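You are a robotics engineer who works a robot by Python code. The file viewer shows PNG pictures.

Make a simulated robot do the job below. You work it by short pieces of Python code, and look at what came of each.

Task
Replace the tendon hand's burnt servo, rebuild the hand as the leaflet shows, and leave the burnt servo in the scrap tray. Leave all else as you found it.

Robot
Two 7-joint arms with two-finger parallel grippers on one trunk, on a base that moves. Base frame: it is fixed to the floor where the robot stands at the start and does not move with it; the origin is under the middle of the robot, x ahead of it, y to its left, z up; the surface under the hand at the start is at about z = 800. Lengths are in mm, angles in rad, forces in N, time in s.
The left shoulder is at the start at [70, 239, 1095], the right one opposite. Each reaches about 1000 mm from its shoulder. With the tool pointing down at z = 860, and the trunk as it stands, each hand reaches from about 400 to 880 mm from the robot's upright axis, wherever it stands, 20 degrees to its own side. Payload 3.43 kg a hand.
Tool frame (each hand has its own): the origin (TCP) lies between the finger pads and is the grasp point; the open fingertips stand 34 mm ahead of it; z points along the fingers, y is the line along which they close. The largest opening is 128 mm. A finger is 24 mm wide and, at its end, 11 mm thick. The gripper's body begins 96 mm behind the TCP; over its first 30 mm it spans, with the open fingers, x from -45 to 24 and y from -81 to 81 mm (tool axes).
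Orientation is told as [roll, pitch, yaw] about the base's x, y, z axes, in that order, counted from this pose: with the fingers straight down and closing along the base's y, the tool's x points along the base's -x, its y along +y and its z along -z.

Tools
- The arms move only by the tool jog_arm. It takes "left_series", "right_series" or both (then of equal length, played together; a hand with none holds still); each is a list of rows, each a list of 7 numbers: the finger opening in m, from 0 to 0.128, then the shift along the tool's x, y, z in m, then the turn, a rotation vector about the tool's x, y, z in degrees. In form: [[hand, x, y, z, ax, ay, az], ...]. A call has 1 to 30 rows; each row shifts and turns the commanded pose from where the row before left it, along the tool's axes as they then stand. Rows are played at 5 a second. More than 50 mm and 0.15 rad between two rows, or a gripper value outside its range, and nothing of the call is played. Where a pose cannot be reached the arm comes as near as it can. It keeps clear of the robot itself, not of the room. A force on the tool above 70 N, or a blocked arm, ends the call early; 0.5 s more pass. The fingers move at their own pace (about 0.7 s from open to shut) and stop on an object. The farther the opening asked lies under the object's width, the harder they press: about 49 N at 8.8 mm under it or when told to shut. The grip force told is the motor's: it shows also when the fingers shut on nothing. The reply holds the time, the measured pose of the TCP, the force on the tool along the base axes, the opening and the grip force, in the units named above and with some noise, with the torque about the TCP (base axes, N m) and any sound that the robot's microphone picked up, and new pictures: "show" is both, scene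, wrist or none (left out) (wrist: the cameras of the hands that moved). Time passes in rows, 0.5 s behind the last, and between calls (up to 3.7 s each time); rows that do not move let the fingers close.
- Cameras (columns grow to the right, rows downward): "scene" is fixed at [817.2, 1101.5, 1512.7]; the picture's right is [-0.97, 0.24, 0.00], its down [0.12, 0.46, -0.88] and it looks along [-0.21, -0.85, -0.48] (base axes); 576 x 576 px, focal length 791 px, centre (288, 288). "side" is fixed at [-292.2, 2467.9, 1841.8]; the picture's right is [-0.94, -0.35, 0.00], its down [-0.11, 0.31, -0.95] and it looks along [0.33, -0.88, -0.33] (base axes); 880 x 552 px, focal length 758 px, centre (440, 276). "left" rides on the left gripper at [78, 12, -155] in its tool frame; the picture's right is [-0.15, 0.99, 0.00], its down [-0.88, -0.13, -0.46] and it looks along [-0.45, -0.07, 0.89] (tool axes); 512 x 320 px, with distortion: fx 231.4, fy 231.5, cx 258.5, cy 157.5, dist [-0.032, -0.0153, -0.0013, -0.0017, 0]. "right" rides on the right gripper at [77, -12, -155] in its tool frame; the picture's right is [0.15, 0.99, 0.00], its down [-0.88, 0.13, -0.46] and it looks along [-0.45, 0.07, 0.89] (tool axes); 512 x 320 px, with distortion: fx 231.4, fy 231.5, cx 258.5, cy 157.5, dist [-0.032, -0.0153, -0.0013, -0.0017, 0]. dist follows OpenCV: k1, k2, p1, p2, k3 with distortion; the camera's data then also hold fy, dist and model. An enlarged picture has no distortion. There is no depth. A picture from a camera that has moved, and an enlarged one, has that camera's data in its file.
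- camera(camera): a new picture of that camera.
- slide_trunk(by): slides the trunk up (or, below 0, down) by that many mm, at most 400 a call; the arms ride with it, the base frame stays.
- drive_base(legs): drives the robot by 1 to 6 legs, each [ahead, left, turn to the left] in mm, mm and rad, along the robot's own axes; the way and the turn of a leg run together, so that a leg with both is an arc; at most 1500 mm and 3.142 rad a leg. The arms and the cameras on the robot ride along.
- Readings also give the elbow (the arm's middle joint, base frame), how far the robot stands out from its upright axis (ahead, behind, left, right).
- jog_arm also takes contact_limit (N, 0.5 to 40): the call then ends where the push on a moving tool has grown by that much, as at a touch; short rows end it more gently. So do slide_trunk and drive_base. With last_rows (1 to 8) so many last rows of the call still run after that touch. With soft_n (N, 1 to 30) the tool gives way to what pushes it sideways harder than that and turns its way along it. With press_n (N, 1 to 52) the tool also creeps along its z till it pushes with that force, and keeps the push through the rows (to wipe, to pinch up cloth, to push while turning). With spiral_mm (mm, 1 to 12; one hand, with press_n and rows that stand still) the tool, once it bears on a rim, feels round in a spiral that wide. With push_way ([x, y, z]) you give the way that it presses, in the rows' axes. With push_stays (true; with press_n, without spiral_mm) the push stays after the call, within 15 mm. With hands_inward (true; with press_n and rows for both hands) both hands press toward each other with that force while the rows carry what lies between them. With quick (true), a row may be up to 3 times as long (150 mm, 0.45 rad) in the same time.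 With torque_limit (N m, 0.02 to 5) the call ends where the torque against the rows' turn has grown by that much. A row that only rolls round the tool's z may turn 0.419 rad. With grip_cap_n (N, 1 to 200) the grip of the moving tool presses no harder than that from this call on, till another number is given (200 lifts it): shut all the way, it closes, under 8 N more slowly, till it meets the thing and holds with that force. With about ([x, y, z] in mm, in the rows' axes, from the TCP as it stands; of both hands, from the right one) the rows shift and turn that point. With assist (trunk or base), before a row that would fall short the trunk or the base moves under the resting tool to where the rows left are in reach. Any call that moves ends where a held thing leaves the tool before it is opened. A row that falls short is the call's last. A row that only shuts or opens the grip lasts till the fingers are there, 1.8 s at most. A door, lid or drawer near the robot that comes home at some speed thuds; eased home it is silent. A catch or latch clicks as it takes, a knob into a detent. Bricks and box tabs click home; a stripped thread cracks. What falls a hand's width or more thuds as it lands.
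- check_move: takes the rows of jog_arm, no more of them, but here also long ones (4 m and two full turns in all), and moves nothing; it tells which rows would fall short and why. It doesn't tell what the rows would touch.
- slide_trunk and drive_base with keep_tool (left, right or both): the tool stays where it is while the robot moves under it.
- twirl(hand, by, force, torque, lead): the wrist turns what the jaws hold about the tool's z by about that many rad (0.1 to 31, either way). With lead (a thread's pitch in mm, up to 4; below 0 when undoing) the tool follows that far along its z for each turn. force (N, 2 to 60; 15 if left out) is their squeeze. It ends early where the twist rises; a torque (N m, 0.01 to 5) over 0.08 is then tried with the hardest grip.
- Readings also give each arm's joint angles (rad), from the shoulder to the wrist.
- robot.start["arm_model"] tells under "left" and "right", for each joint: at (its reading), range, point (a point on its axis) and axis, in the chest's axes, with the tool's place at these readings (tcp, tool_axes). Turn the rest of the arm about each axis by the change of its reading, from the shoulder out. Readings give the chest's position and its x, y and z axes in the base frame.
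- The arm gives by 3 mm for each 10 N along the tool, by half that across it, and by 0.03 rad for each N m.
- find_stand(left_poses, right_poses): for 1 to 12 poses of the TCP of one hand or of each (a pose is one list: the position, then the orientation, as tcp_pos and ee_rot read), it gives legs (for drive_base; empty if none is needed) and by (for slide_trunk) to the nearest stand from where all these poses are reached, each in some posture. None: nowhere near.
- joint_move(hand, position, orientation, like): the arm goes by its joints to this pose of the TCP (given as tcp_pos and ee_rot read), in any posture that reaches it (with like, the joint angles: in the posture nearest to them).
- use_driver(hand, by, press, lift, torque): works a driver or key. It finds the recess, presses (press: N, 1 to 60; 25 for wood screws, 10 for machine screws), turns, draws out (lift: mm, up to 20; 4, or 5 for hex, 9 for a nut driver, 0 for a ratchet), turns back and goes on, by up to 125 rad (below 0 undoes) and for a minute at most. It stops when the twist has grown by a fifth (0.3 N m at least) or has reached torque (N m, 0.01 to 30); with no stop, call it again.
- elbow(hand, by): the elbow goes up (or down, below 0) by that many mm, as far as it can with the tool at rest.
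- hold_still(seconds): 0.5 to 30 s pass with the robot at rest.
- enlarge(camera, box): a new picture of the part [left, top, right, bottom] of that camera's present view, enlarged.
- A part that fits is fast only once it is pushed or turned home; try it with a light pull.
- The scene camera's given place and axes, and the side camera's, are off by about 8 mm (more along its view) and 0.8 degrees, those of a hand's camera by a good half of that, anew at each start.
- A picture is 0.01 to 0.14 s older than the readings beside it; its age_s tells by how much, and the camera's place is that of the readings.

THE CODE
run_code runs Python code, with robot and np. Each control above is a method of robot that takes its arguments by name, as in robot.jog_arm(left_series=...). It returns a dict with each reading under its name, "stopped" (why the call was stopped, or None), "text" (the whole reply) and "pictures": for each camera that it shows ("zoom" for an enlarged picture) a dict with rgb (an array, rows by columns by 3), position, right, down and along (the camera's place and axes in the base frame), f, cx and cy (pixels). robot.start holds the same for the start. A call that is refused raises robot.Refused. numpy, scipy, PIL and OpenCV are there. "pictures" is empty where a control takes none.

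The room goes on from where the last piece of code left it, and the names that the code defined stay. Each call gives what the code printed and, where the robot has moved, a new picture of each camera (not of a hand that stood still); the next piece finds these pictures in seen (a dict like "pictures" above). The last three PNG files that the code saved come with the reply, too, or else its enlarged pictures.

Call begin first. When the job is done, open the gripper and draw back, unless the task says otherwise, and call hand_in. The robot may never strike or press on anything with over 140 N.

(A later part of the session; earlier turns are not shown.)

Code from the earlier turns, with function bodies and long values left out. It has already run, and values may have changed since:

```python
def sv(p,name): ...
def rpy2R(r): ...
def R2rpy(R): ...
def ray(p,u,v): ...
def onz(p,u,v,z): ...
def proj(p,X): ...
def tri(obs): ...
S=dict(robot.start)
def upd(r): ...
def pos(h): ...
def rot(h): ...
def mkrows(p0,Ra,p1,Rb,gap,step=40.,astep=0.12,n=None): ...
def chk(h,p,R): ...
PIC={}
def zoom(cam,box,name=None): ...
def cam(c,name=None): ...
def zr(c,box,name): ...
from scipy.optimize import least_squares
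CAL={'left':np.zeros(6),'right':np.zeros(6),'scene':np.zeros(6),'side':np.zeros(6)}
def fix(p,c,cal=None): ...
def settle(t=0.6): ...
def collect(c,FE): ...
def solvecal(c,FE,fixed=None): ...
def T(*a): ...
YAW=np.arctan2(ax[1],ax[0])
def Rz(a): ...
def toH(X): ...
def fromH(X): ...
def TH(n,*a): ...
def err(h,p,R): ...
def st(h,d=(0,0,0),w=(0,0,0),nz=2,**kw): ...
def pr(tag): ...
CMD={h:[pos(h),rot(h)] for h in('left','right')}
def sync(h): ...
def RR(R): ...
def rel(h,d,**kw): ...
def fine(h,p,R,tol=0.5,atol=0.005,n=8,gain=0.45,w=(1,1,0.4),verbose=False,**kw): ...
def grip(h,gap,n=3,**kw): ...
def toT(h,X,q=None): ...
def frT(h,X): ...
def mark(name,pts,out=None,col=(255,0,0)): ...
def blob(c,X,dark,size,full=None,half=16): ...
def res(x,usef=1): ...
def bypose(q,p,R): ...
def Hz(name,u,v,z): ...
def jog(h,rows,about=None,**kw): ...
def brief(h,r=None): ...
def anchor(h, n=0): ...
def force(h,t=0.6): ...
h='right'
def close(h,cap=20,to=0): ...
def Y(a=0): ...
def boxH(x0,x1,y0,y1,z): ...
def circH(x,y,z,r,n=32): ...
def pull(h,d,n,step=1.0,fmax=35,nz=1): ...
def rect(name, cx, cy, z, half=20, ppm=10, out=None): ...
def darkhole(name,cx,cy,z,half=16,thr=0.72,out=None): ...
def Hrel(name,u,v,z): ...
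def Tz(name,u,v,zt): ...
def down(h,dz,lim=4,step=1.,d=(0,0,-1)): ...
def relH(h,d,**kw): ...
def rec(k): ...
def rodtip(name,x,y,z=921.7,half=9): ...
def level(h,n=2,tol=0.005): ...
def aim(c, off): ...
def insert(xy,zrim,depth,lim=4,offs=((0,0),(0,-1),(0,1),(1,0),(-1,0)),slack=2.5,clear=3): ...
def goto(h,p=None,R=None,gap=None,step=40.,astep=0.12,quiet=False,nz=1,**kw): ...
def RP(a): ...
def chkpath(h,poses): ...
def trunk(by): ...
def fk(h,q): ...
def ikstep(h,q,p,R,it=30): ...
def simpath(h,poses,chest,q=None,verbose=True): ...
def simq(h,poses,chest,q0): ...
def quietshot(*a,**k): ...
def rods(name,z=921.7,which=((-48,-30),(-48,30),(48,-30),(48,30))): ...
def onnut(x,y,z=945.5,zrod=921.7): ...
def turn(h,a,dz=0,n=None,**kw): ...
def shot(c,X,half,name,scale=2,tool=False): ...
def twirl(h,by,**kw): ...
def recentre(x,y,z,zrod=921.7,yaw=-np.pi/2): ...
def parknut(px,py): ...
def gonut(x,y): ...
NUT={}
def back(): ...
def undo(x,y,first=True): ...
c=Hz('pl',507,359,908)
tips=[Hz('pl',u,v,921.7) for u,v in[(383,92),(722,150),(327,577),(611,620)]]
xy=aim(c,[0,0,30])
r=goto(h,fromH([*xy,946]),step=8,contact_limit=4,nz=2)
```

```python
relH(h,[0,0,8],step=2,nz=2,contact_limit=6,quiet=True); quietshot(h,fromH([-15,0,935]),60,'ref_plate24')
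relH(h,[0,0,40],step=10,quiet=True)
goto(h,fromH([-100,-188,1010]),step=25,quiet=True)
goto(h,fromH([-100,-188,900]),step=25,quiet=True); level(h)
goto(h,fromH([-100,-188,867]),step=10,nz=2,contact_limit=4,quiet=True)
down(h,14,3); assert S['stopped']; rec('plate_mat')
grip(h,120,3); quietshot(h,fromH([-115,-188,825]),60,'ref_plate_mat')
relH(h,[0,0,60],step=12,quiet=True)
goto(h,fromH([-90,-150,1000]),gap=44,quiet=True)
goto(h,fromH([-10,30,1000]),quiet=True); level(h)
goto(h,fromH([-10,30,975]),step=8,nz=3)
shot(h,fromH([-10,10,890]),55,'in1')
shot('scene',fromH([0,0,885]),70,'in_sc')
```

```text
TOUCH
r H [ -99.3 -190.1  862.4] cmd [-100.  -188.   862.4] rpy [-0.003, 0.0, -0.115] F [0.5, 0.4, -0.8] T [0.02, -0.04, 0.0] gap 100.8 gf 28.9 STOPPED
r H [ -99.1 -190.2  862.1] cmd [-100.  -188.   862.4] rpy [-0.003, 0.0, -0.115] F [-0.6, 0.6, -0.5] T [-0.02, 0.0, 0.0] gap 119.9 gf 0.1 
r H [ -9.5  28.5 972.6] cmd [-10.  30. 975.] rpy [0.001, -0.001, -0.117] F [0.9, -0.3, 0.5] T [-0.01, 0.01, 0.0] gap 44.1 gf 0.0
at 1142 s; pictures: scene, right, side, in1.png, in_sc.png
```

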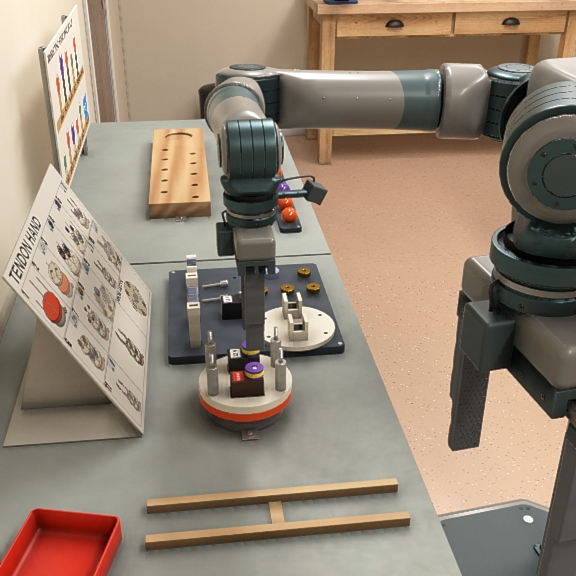

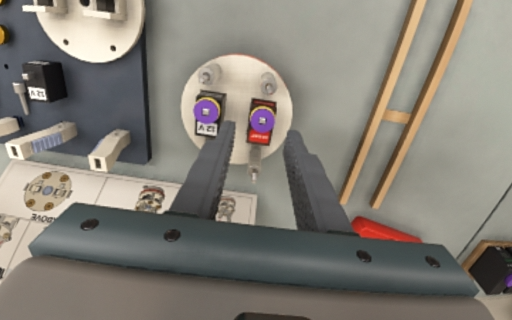

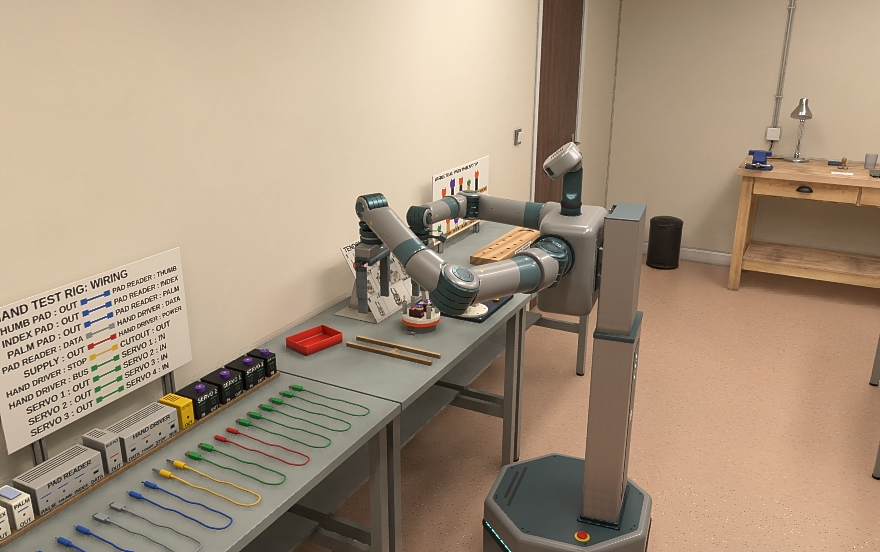

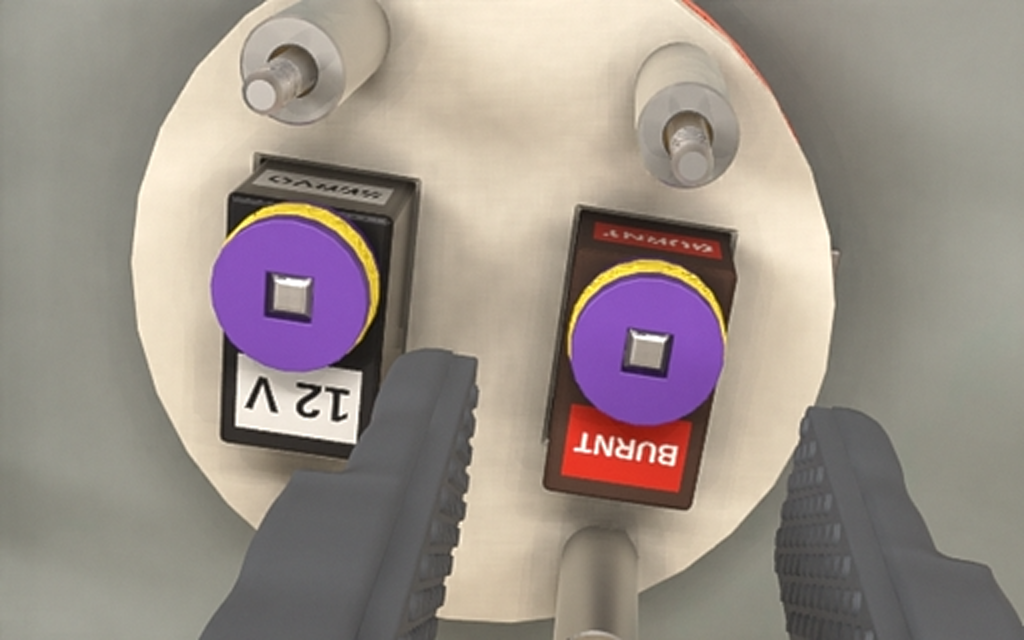

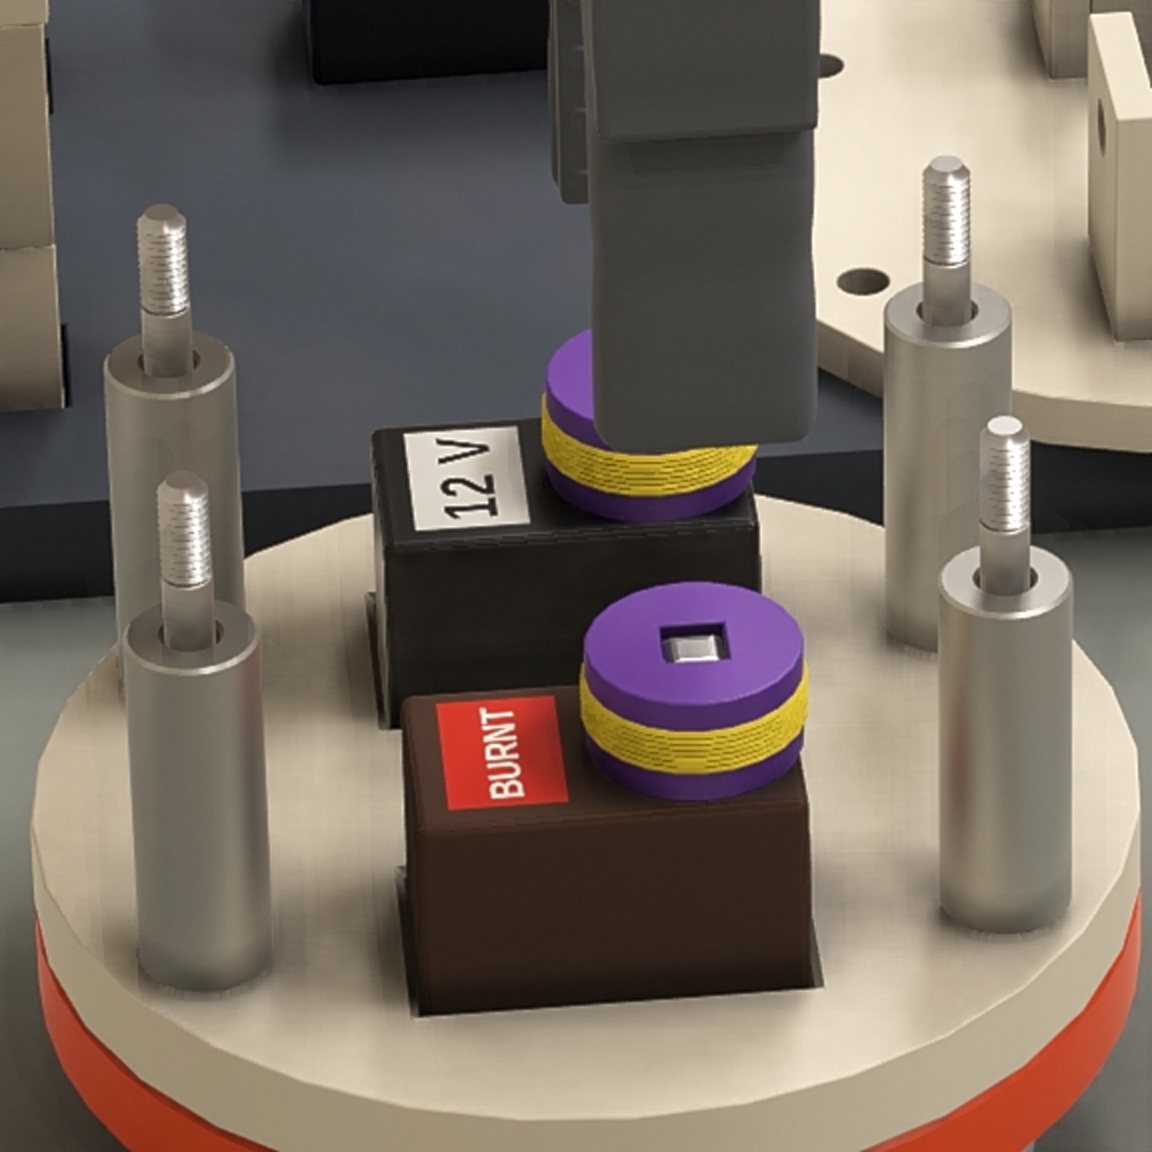

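```python
q=PIC['in_sc']; uv=np.array([(946,162),(1004,425),(161,211),(182,478)],float); XX=[fromH([x,y,921.7]) for x,y in[(-48,-30),(-48,30),(48,-30),(48,30)]]
s2=least_squares(lambda x:np.r_[np.concatenate([proj(fix(q,'scene',np.r_[x[:3],x[3:]/1000]),X)-w for X,w in zip(XX,uv)]),x[:3]/5,x[3:]/10],np.zeros(6)); print(s2.x,s2.fun[:8])
d=np.r_[s2.x[:3],s2.x[3:]/1000]; PIC['in_sc']=fix(q,'scene',d); CAL['scene']=CAL['scene']+d
o=(Hz('in1',259,96,921.7)+Hz('in1',691,166,921.7))/2-[-48,0,921.7]; print('offset',o)
q=dict(PIC['in1']); q['position']=q['position']-Rz(YAW)@o; PIC['in1c']=q
TH('spool top','in1c',646,353,'in_sc',696,642)
TH('servo far outer','in1c',692,509,'in_sc',419,826)
TH('servo far inner','in1c',543,488,'in_sc',403,699)
TH('pocket near outer','in1c',739,229,'in_sc',824,987)
TH('label','in1c',680,493,'in_sc',448,809)
TH('spacer top','in1c',688,134,'in_sc',1006,580)
print([Hz('in1c',u,v,858) for u,v in[(578,205),(739,229),(255,153),(420,178)]],[Hz('in1c',u,v,898) for u,v in[(570,347),(724,360),(289,297)]])
```

```text
[ 15.36  -2.04  -2.8   -1.53 -13.44  -6.27] [-0.9   0.62  1.1  -0.07 -1.03 -0.46  0.82 -0.09]
offset [ 0.06  2.43 -0.  ]
spool top [-11.23  29.83 894.11] [0.14, 0.14]
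servo far outer [ 22.42  43.95 880.24] [0.26, 0.26]
servo far inner [ 22.63  15.92 879.29] [0.05, 0.05]
pocket near outer [-24.69  45.75 854.5 ] [0.06, 0.06]
label [ 19.08  41.21 880.61] [0.02, 0.02]
spacer top [-48.23  30.2  900.11] [0.07, 0.07]
[array([-25.41,  15.21, 858.  ]), array([-25.56,  45.37, 858.  ]), array([-25.8 , -44.08, 858.  ]), array([-25.88, -14.04, 858.  ])] [array([-11.48,  17.04, 898.  ]), array([-13.14,  42.46, 898.  ]), array([-12.9 , -29.07, 898.  ])]
at 1142 s; pictures: none, as the robot has not moved
```

```python
xy=aim(np.array([-11.2,30])+o[:2],[0,0,28])
goto(h,fromH([*xy,975]),gap=38,quiet=True)
r=goto(h,fromH([*xy,919]),step=6,contact_limit=4,nz=2); assert not r['stopped']
shot(h,[0,0,28],35,'a',tool=True,scale=1)
close(h,25); print(force(h)); rec('spool_hand')
shot(h,[5,0,28],45,'ref_spool',tool=True)
pull(h,[0,0,1],10,2,fmax=25)
shot('scene',fromH([-11,30,900]),40,'sc',scale=1)
```

```text
r H [ -9.4  29.4 919. ] cmd [-11.2  32.4 919. ] rpy [-0.001, -0.003, -0.116] F [0.0, -0.4, 0.5] T [-0.02, -0.03, -0.01] gap 37.6 gf 0.0 
r H [ -9.8  31.7 920.4] cmd [-11.2  32.4 919. ] rpy [-0.002, 0.0, -0.116] F [0.8, 0.0, 0.2] T [0.03, 0.01, 0.03] gap 24.5 gf 22.8 
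[0.32 0.47 0.5 ]
0 H [-10.3  30.5 920.8] cmd [-11.2  32.4 921. ] F(H) [-0.7  0.7  0.1] T [0.03 0.   0.  ] gap 24.5
1 H [ -8.9  30.3 923.4] cmd [-11.2  32.4 923. ] F(H) [-0.3 -0.7 -0.8] T [ 0.02  0.02 -0.01] gap 24.5
2 H [-10.2  31.6 924. ] cmd [-11.2  32.4 925. ] F(H) [ 0.1  0.5 -0.5] T [ 0.   -0.01  0.01] gap 24.5
3 H [ -9.6  30.7 927.1] cmd [-11.2  32.4 927. ] F(H) [ 0.8  0.5 -0.5] T [-0.02  0.02 -0.01] gap 24.5
4 H [ -9.6  31.4 928.4] cmd [-11.2  32.4 929. ] F(H) [ 0.  -0.4  0.5] T [ 0.01 -0.03 -0.01] gap 24.5
5 H [ -9.9  29.8 929.9] cmd [-11.2  32.4 931. ] F(H) [-0.2  0.2  0.1] T [-0.01 -0.02  0.01] gap 24.5
6 H [-10.3  31.9 932.8] cmd [-11.2  32.4 933. ] F(H) [-0.2  0.1  0. ] T [ 0.03 -0.04  0.01] gap 24.5
7 H [ -9.9  29.8 934.3] cmd [-11.2  32.4 935. ] F(H) [-0.1  0.6  0. ] T [-0.    0.03  0.01] gap 24.5
8 H [-10.   30.4 936.1] cmd [-11.2  32.4 937. ] F(H) [ 0.2 -0.5  0.1] T [0.01 0.   0.01] gap 24.5
9 H [ -9.   30.1 938.7] cmd [-11.2  32.4 939. ] F(H) [-0.3 -0.   1.3] T [-0.01 -0.    0.  ] gap 24.5
at 1154 s; pictures: scene, right, side, a.png, ref_spool.png, sc.png
```

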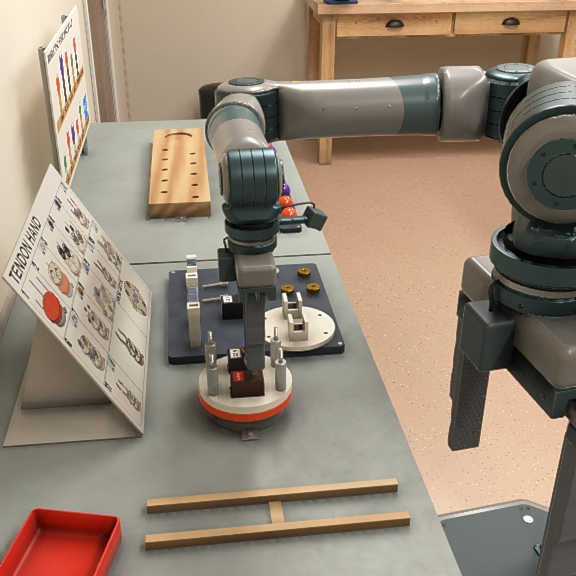

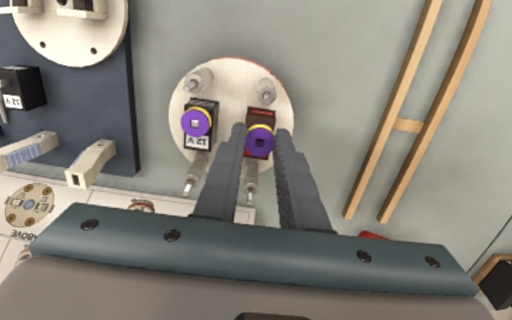

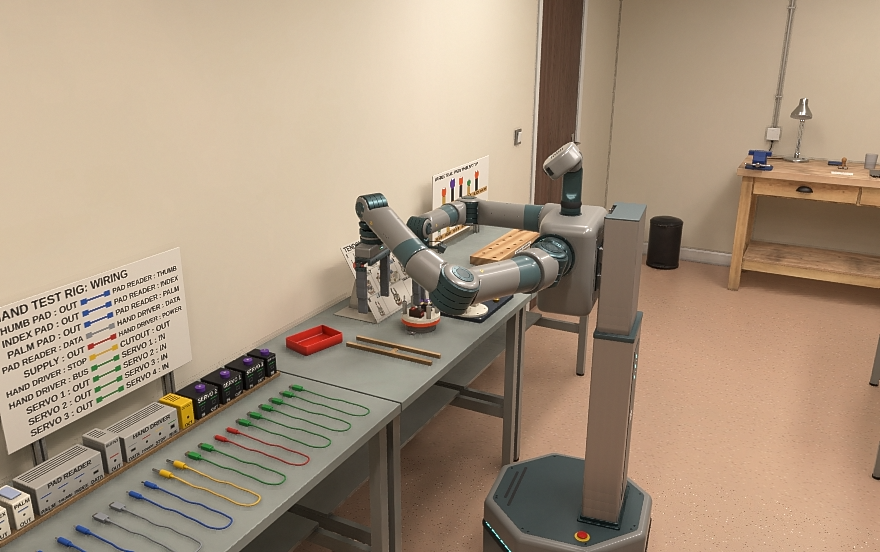

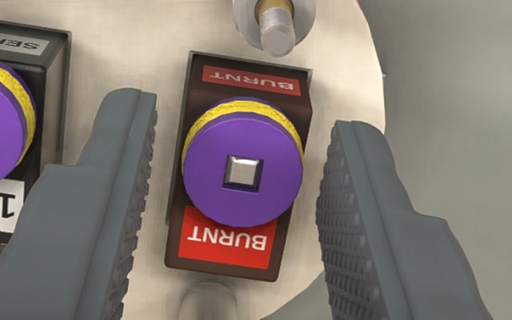

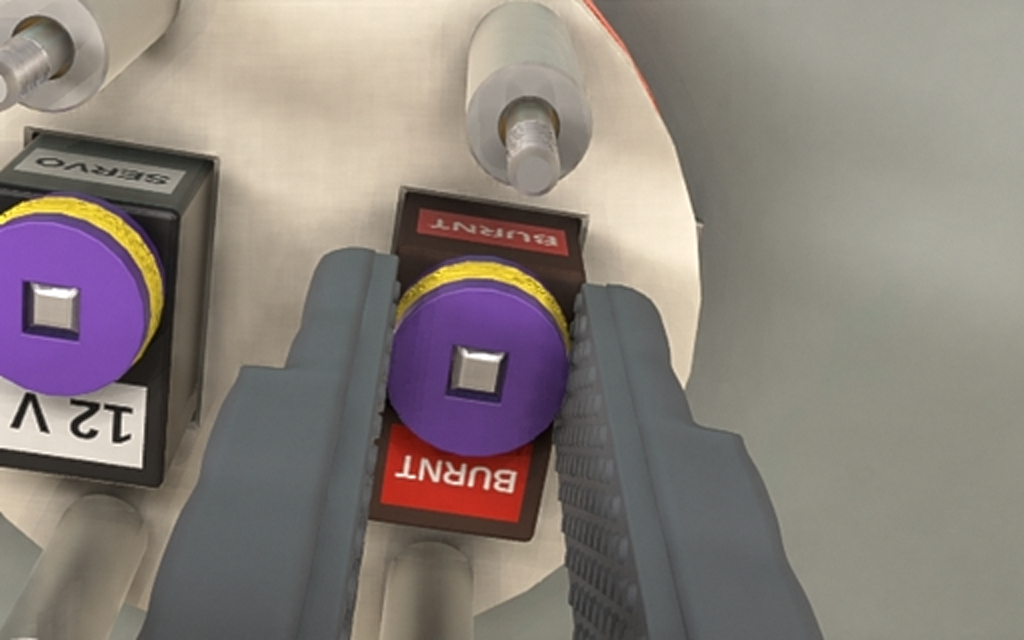

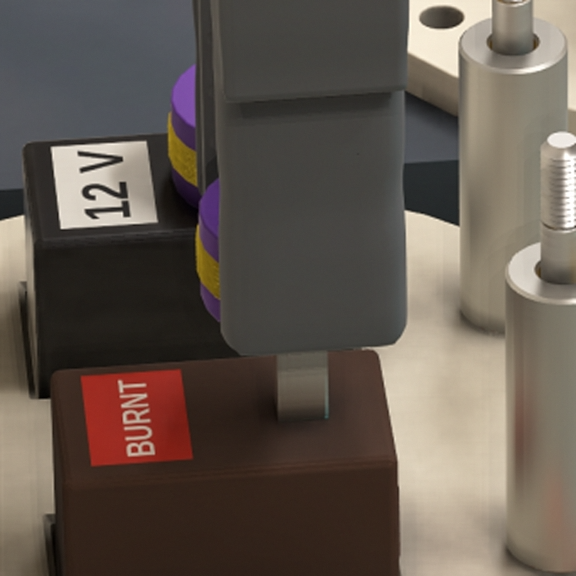

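```python
quietshot(h,[5,0,28],45,'ref_spool20',tool=True)
relH(h,[0,0,65],step=12,quiet=True)
goto(h,fromH([5,-180,1000]),quiet=True)
goto(h,fromH([8,-180,900]),step=25,quiet=True); level(h)
goto(h,fromH([8,-180,862]),step=10,nz=2,contact_limit=4,quiet=True)
down(h,14,3); assert S['stopped']; rec('spool_mat')
grip(h,38,3); quietshot(h,[5,0,28],45,'ref_spool_mat',tool=True)
relH(h,[0,0,50],step=12,quiet=True)
goto(h,fromH([0,-170,1000]),gap=42,quiet=True)
goto(h,fromH([0,32,1000]),quiet=True); level(h)
goto(h,fromH([0,32,965]),step=8,nz=3)
shot(h,fromH([-10,25,880]),45,'in2')
```

```text
TOUCH
r H [   7.9 -181.2  854.6] cmd [   8.  -180.   854.6] rpy [-0.001, -0.005, -0.115] F [0.4, 0.7, -0.6] T [0.01, -0.03, -0.01] gap 24.5 gf 22.1 STOPPED
r H [   8.9 -181.4  854.3] cmd [   8.  -180.   854.6] rpy [-0.001, -0.003, -0.115] F [0.0, 0.0, -0.7] T [-0.03, -0.02, -0.02] gap 37.8 gf 0.0 
r H [  1.   30.2 965.3] cmd [  0.  32. 965.] rpy [-0.004, -0.001, -0.117] F [-0.2, 0.8, 0.9] T [0.02, -0.02, -0.01] gap 41.8 gf 0.0
at 1170 s; pictures: scene, right, side, in2.png
```

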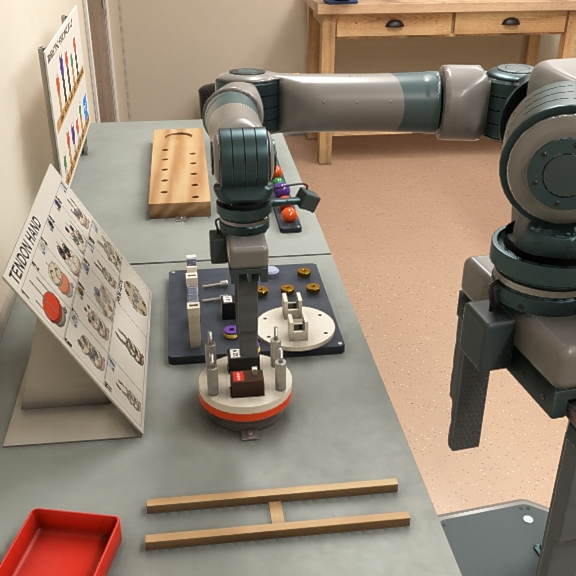

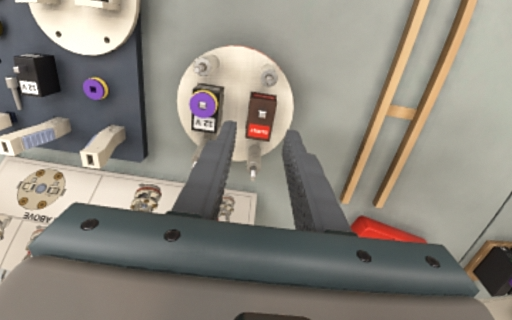

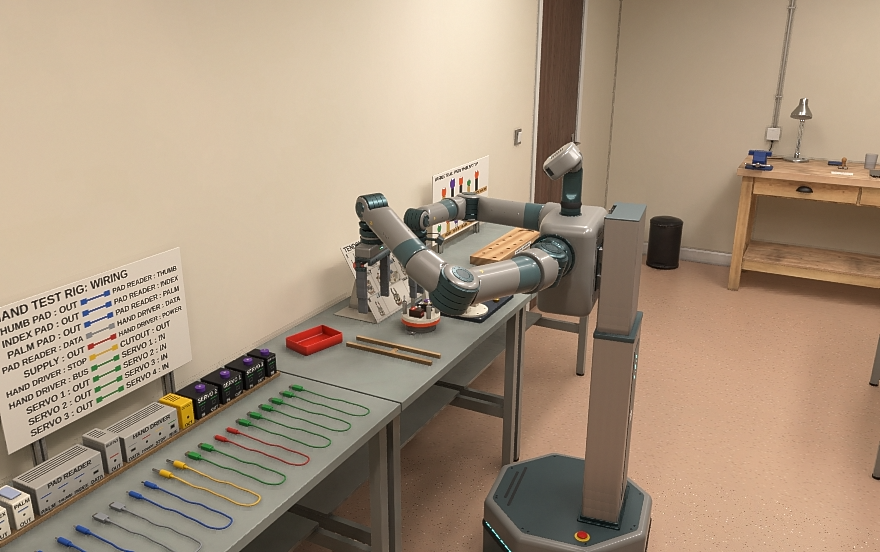

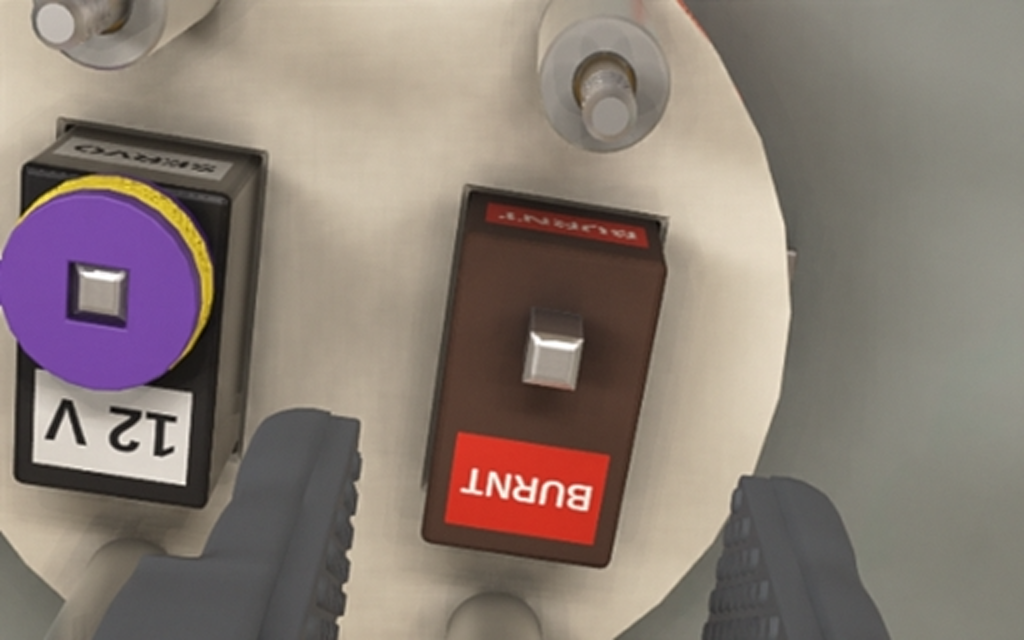

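```python
cs=[Hz('in2',u,v,880.3) for u,v in[(421,541),(609,569),(666,261),(465,229)]]; print(cs,Hz('in2',607,116,921.7),[Hz('in2',u,v,855) for u,v in[(466,184),(670,216)]])
c=np.mean(cs,0); xy=aim(c,[0,0,25])
goto(h,fromH([*xy,965]),quiet=True)
r=goto(h,fromH([*xy,895]),step=6,contact_limit=4,nz=2); assert not r['stopped']
close(h,30); print(force(h)); rec('servo_hand')
shot(h,[10,0,28],45,'ref_servo',tool=True)
pull(h,[0,0,1],8,2,fmax=30)
shot('scene',fromH([0,30,880]),50,'sc',scale=1)
```

```text
[array([ 23.17,  17.92, 880.3 ]), array([ 23.3 ,  46.01, 880.3 ]), array([-22.85,  45.78, 880.3 ]), array([-22.95,  18.14, 880.3 ])] [-46.84  32.04 921.7 ] [array([-23.71,  17.19, 855.  ]), array([-23.72,  47.84, 855.  ])]
r H [  0.9  30.4 895.7] cmd [  0.1  32.1 895. ] rpy [-0.004, -0.001, -0.117] F [-0.4, 0.2, 0.5] T [0.03, 0.01, 0.0] gap 41.8 gf 0.1 
r H [  1.3  30.6 895.8] cmd [  0.1  32.1 895. ] rpy [0.002, 0.0, -0.116] F [0.0, 0.4, -0.7] T [-0.02, -0.03, 0.03] gap 27.6 gf 28.1 
[-0.11 -0.15 -0.19]
0 H [  1.4  29.7 896.3] cmd [  0.1  32.1 897. ] F(H) [0.2 0.9 0.5] T [ 0.03 -0.02  0.  ] gap 27.6
1 H [  2.2  29.8 900. ] cmd [  0.1  32.1 899. ] F(H) [-0.1 -0.4  0.2] T [ 0.03 -0.06  0.01] gap 27.6
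2 H [  1.2  30.1 901.3] cmd [  0.1  32.1 901. ] F(H) [-0.3 -1.1 -2.3] T [-0.03 -0.04 -0.03] gap 27.6
3 H [  1.5  30.2 904.4] cmd [  0.1  32.1 903. ] F(H) [-1.  -0.  -1.2] T [ 0.01 -0.04 -0.03] gap 27.6
4 H [  2.2  29.8 905.3] cmd [  0.1  32.1 905. ] F(H) [-0.2  0.4 -1.3] T [-0.01 -0.01  0.01] gap 27.6
5 H [  1.8  31.9 906.9] cmd [  0.1  32.1 907. ] F(H) [-0.  1. -1.] T [-0.    0.02  0.01] gap 27.6
6 H [  2.3  31.1 909.7] cmd [  0.1  32.1 909. ] F(H) [ 0.6 -0.  -1.5] T [ 0.03  0.   -0.03] gap 27.6
7 H [  1.6  31.  910.9] cmd [  0.1  32.1 911. ] F(H) [-0.9 -1.1 -1. ] T [-0.02 -0.03 -0.01] gap 27.6
at 1181 s; pictures: scene, right, side, ref_servo.png, sc.png
```

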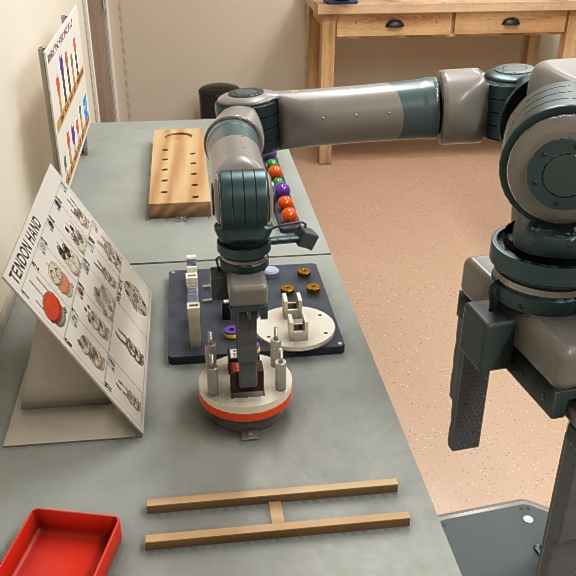

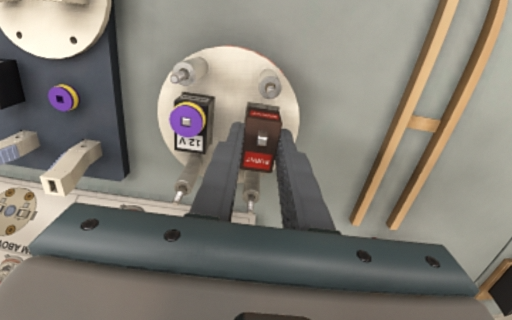

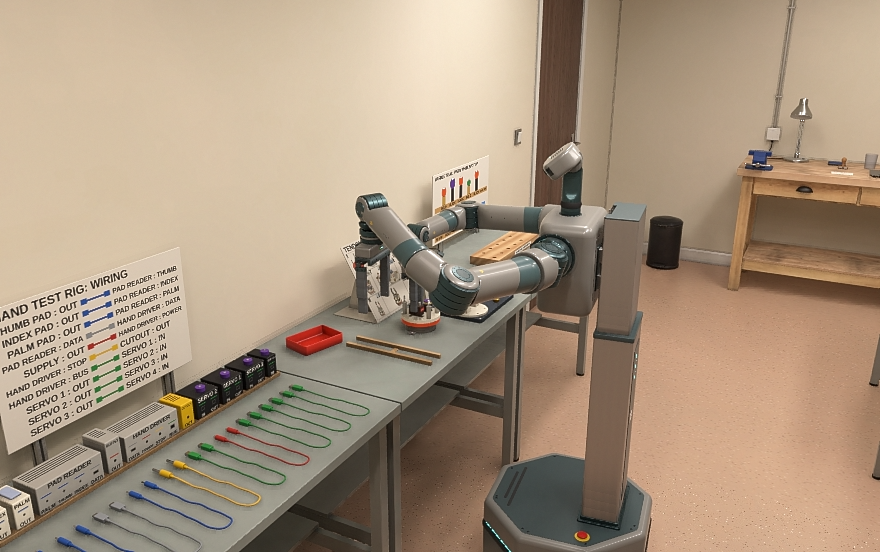

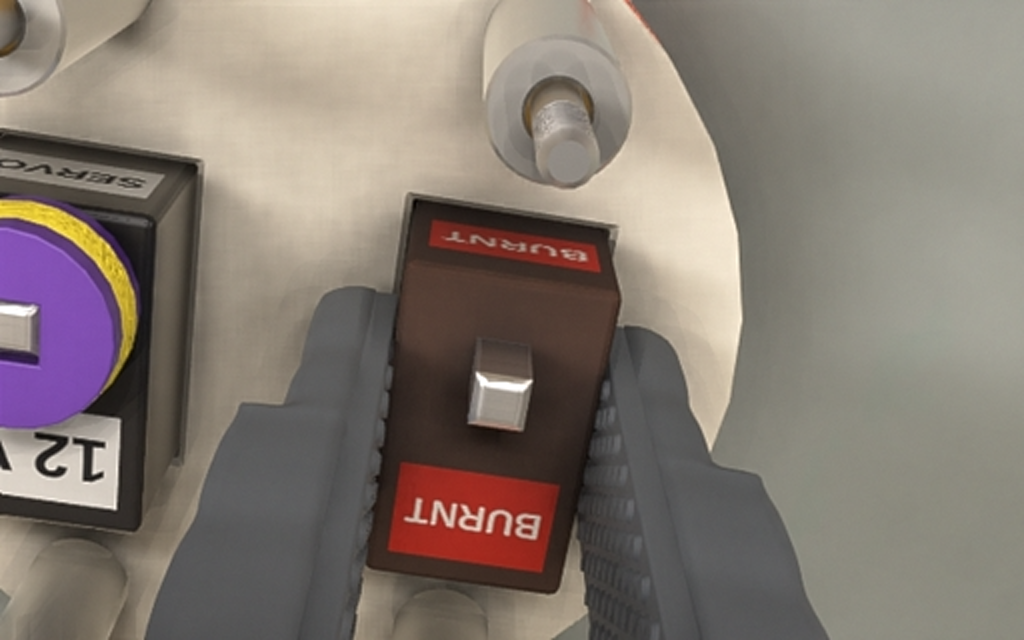

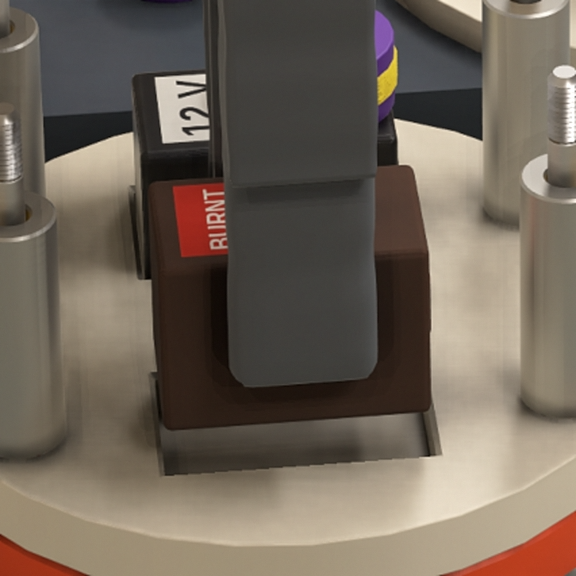

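```python
relH(h,[0,0,30],step=8,nz=2,quiet=True); quietshot(h,[10,0,28],45,'ref_servo46',tool=True)
relH(h,[0,0,70],step=12,quiet=True)
goto(h,fromH([0,110,1020]),nz=2)
sc=fix(cam('scene'),'scene')
for n,(u,v,z) in dict(trayA=(36,510,830),trayB=(122,517,830),r1a=(146,502,815),r1b=(398,480,815),r2a=(146,539,815),r2b=(410,514,815),leaf=(143,436,800),leafb=(4,445,800)).items(): X=onz(sc,u,v,z); print(n,X,toH(X))
shot('side',[900,400,820],140,'a',scale=1)
```

```text
r H [   1.1  110.4 1019.6] cmd [   0.  110. 1020.] rpy [0.002, 0.0, -0.116] F [-0.8, 0.4, -1.1] T [-0.04, -0.03, 0.01] gap 27.6 gf 29.0 
trayA [916.53 344.23 830.  ] [269.53 208.28 830.  ]
trayB [817.22 380.33 830.  ] [166.7  232.63 830.  ]
r1a [786.92 345.51 815.  ] [140.64 194.53 815.  ]
r1b [467.31 382.14 815.  ] [-181.06  193.88  815.  ]
r2a [792.52 407.15 815.  ] [139.06 256.41 815.  ]
r2b [475.1  442.73 815.  ] [-180.34  254.97  815.  ]
leaf [778.68 195.73 800.  ] [149.81  44.81 800.  ]
leafb [968.03 170.14 800.  ] [340.85  41.33 800.  ]
at 1185 s; pictures: scene, right, side, a.png
```

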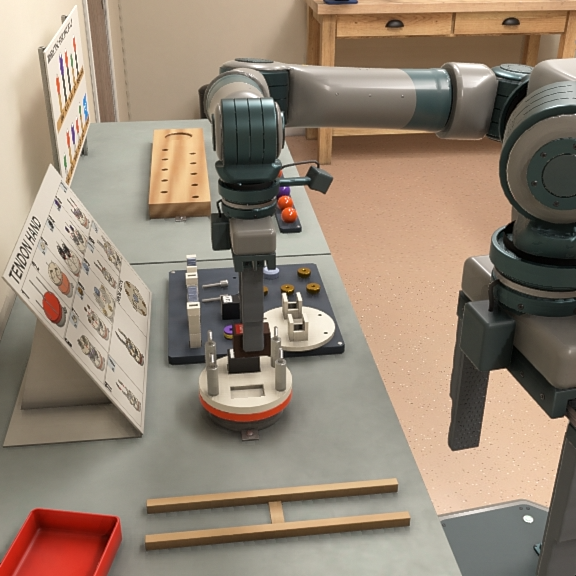

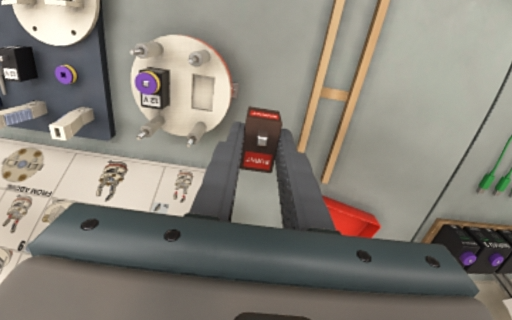

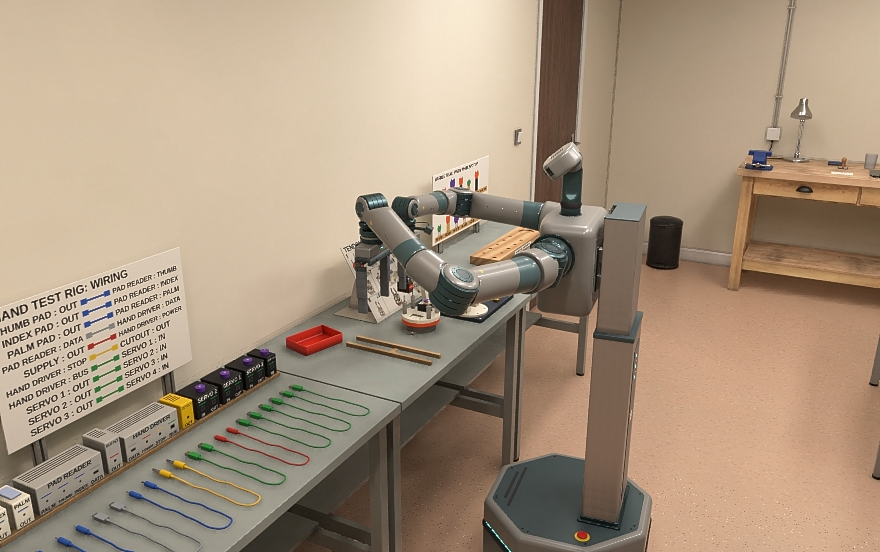

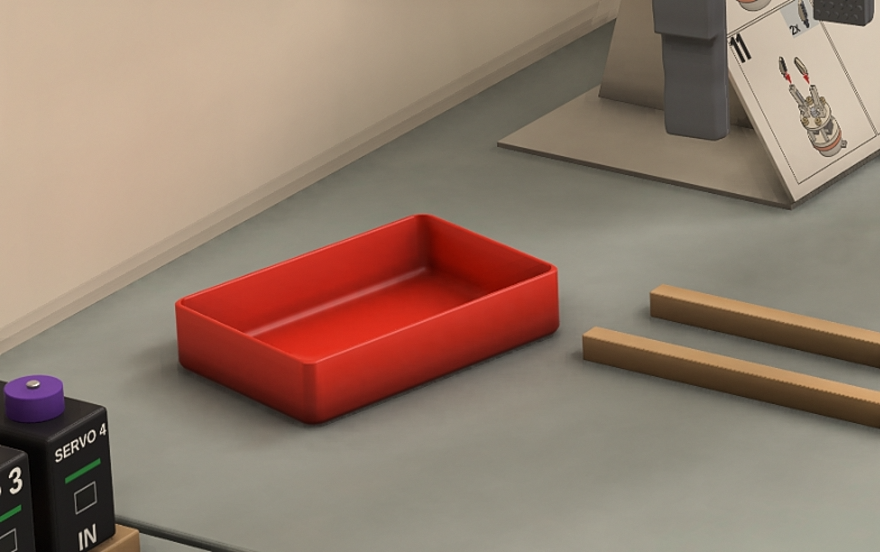

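```python
goto(h,fromH([-90,135,1000]),quiet=True)
goto(h,fromH([-90,135,890]),step=20,quiet=True); level(h)
goto(h,fromH([-90,135,856]),step=10,nz=2,contact_limit=4,quiet=True)
down(h,16,3); assert S['stopped']; rec('burnt_table')
grip(h,44,3); quietshot(h,[10,0,28],45,'ref_burnt_table',tool=True)
relH(h,[0,0,50],step=12,quiet=True)
goto(h,fromH([-90,135,1020]),quiet=True)
goto(h,fromH([-40,-240,1020]),quiet=True)
goto(h,fromH([-6,-249,950]),quiet=True); level(h)
goto(h,fromH([-6,-249,920]),step=8,nz=3)
shot(h,fromH([-6,-249,845]),45,'n1')
```

```text
TOUCH
r H [-88.7 133.2 849.1] cmd [-90.  135.  849.1] rpy [0.002, 0.001, -0.115] F [-0.1, -0.8, 0.9] T [0.0, 0.04, 0.01] gap 27.3 gf 28.6 STOPPED
r H [-88.2 133.2 849.9] cmd [-90.  135.  849.1] rpy [0.001, 0.0, -0.117] F [0.0, 0.0, 0.5] T [0.0, -0.01, 0.04] gap 43.7 gf 0.1 
r H [  -5.7 -250.4  920.5] cmd [  -6. -249.  920.] rpy [0.001, 0.0, -0.117] F [0.0, -0.1, 0.7] T [0.03, 0.04, -0.02] gap 43.7 gf 0.1
at 1202 s; pictures: scene, right, side, n1.png
```

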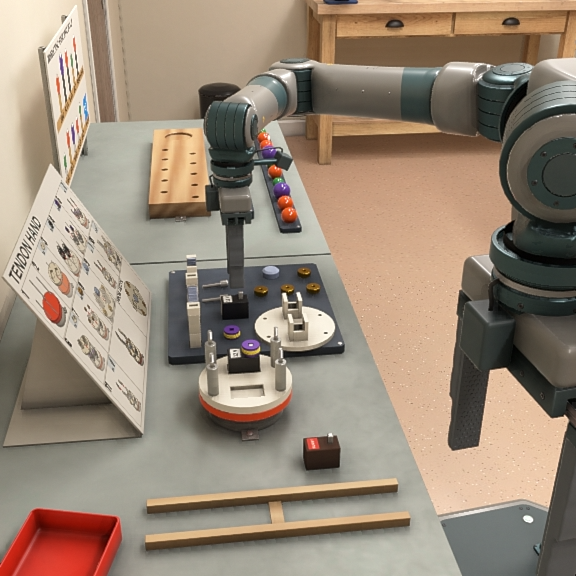

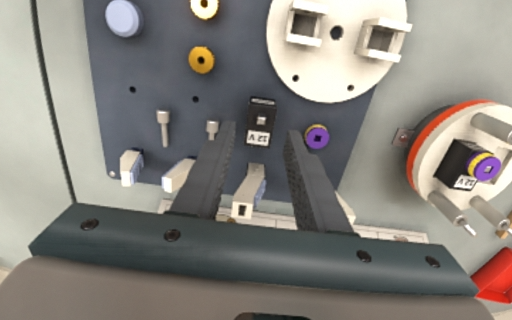

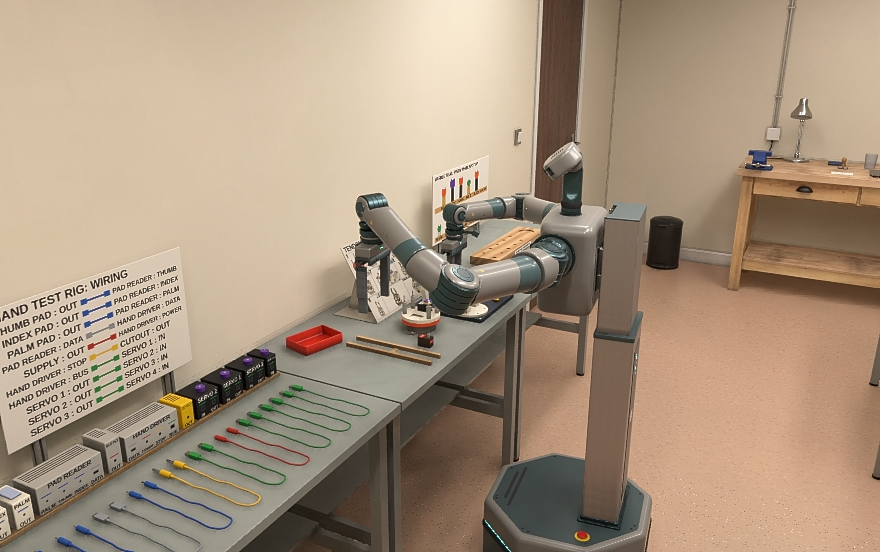

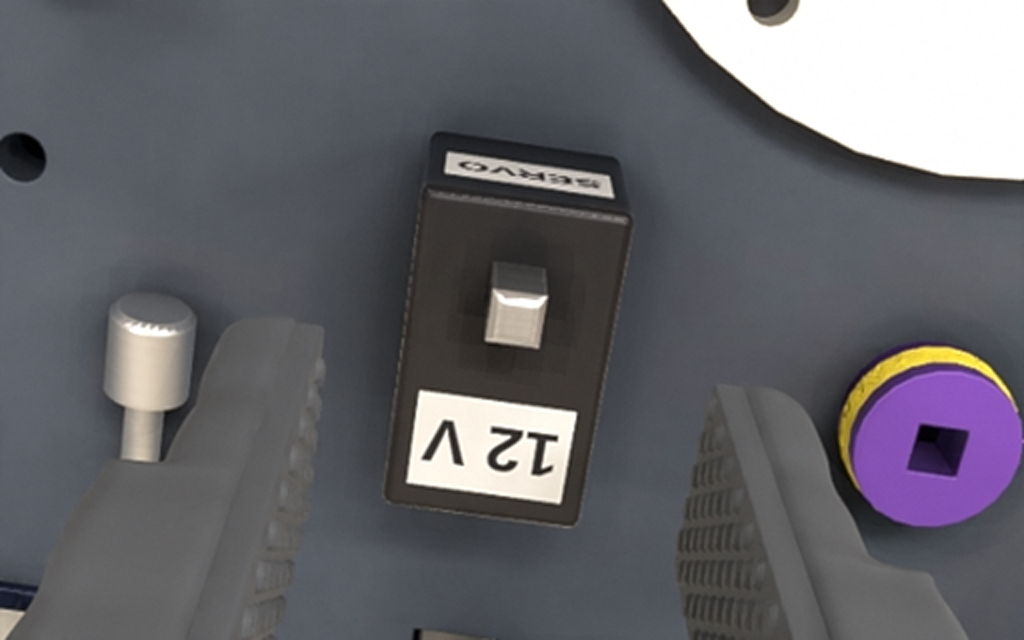

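```python
cs=[Hz('n1',u,v,848.8) for u,v in[(383,501),(578,529),(633,215),(424,184)]]; print(cs)
c=np.mean(cs,0); xy=aim(c,[0,0,25])
goto(h,fromH([*xy,920]),gap=42,quiet=True)
r=goto(h,fromH([*xy,864]),step=6,contact_limit=4,nz=2); assert not r['stopped']
close(h,30); print(force(h))
relH(h,[0,0,20],step=5,quiet=True)
goto(h,fromH([-6,-249,1010]),step=25,quiet=True)
goto(h,fromH([0,32,1010]),quiet=True); level(h)
goto(h,fromH([0,32,990]),step=8,nz=3)
shot(h,[10,0,60],45,'n2',tool=True)
```

```text
[array([  20.07, -262.83,  848.8 ]), array([  20.17, -234.43,  848.8 ]), array([ -26.15, -235.19,  848.8 ]), array([ -26.04, -263.08,  848.8 ])]
r H [  -1.7 -250.9  865.5] cmd [  -3.  -248.9  864. ] rpy [0.001, 0.001, -0.117] F [-0.4, -1.6, -0.6] T [-0.03, 0.02, -0.01] gap 41.6 gf 0.1 
r H [  -1.8 -250.4  865.8] cmd [  -3.  -248.9  864. ] rpy [-0.004, -0.003, -0.116] F [0.8, 0.1, 1.3] T [0.04, 0.03, -0.01] gap 27.5 gf 28.2 
[0.61 0.41 2.17]
r H [  2.4  30.2 990.1] cmd [ -0.  32. 990.] rpy [-0.002, -0.001, -0.118] F [-0.1, 1.8, -0.9] T [0.01, -0.01, -0.03] gap 27.5 gf 28.5
at 1215 s; pictures: scene, right, side, n2.png
```

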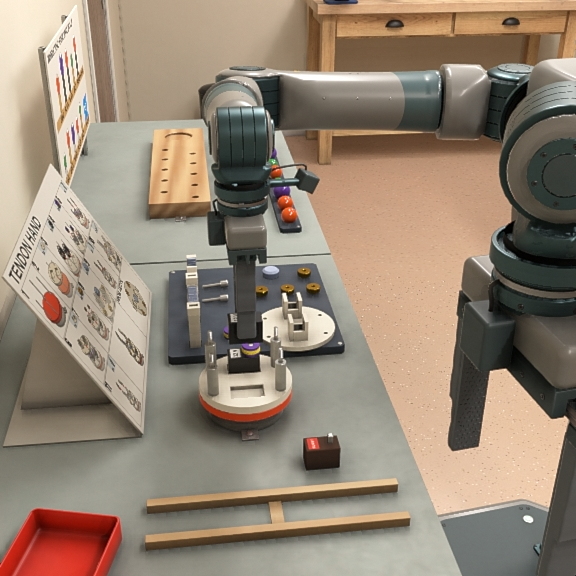

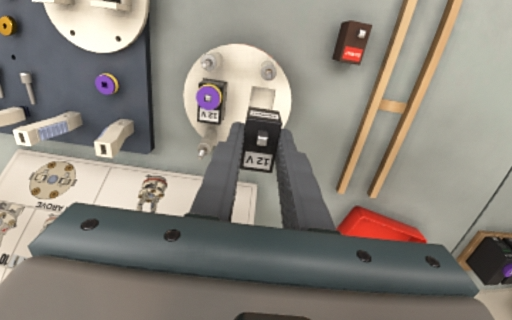

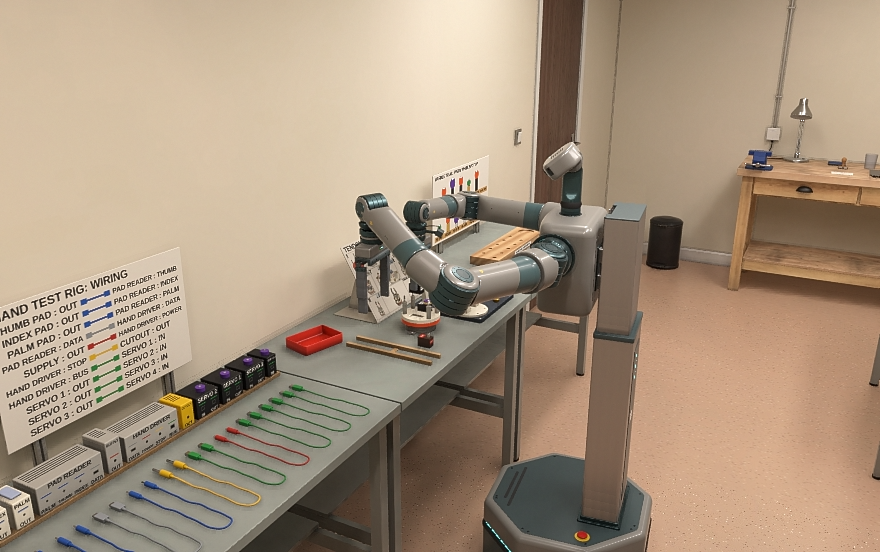

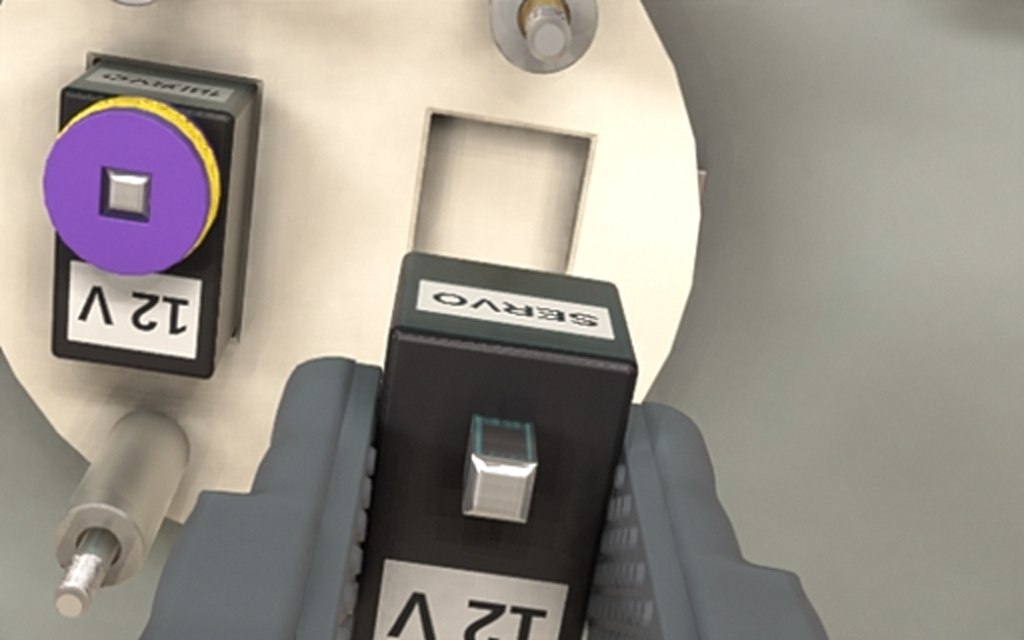

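```python
print('ref',Tz('ref_servo',404,256,15.4),Tz('ref_servo',620,291,15.4),'now',Tz('n2',389,325,16.8),Tz('n2',637,363,16.8),'bottom',Tz('n2',404,251,50),Tz('n2',617,283,50))
pk=[Hz('n2',u,v,855) for u,v in[(426,107),(598,134)]]; print(pk,Hz('n2',547,41,921.7))
c=(pk[0]+pk[1])/2+[24.4,0,0]
a=(Tz('n2',404,251,50)+Tz('n2',617,283,50))/2-[23,0,0]; xy=aim(c,a); print(xy)
goto(h,fromH([*xy,990]),quiet=True)
goto(h,fromH([*xy,912]),step=8,contact_limit=4,nz=2)
shot(h,[15,0,45],32,'n3',tool=True)
shot('scene',fromH([0,30,870]),45,'sc',scale=1)
```

```text
ref [ 23.6  -14.78  15.4 ] [23.26 13.17 15.4 ] now [ 22.84 -14.67  16.8 ] [22.74 13.43 16.8 ] bottom [ 22.37 -14.4   50.  ] [22.44 13.74 50.  ]
[array([-25.39,  17.1 , 855.  ]), array([-25.4 ,  47.94, 855.  ])] [-48.34  32.49 921.7 ]
[-1.64 32.96]
r H [  0.2  31.3 913.6] cmd [ -1.6  33.  912. ] rpy [-0.002, -0.001, -0.118] F [0.5, 0.0, -0.1] T [0.01, 0.03, 0.02] gap 27.5 gf 28.7
at 1219 s; pictures: scene, right, side, n3.png, sc.png
```

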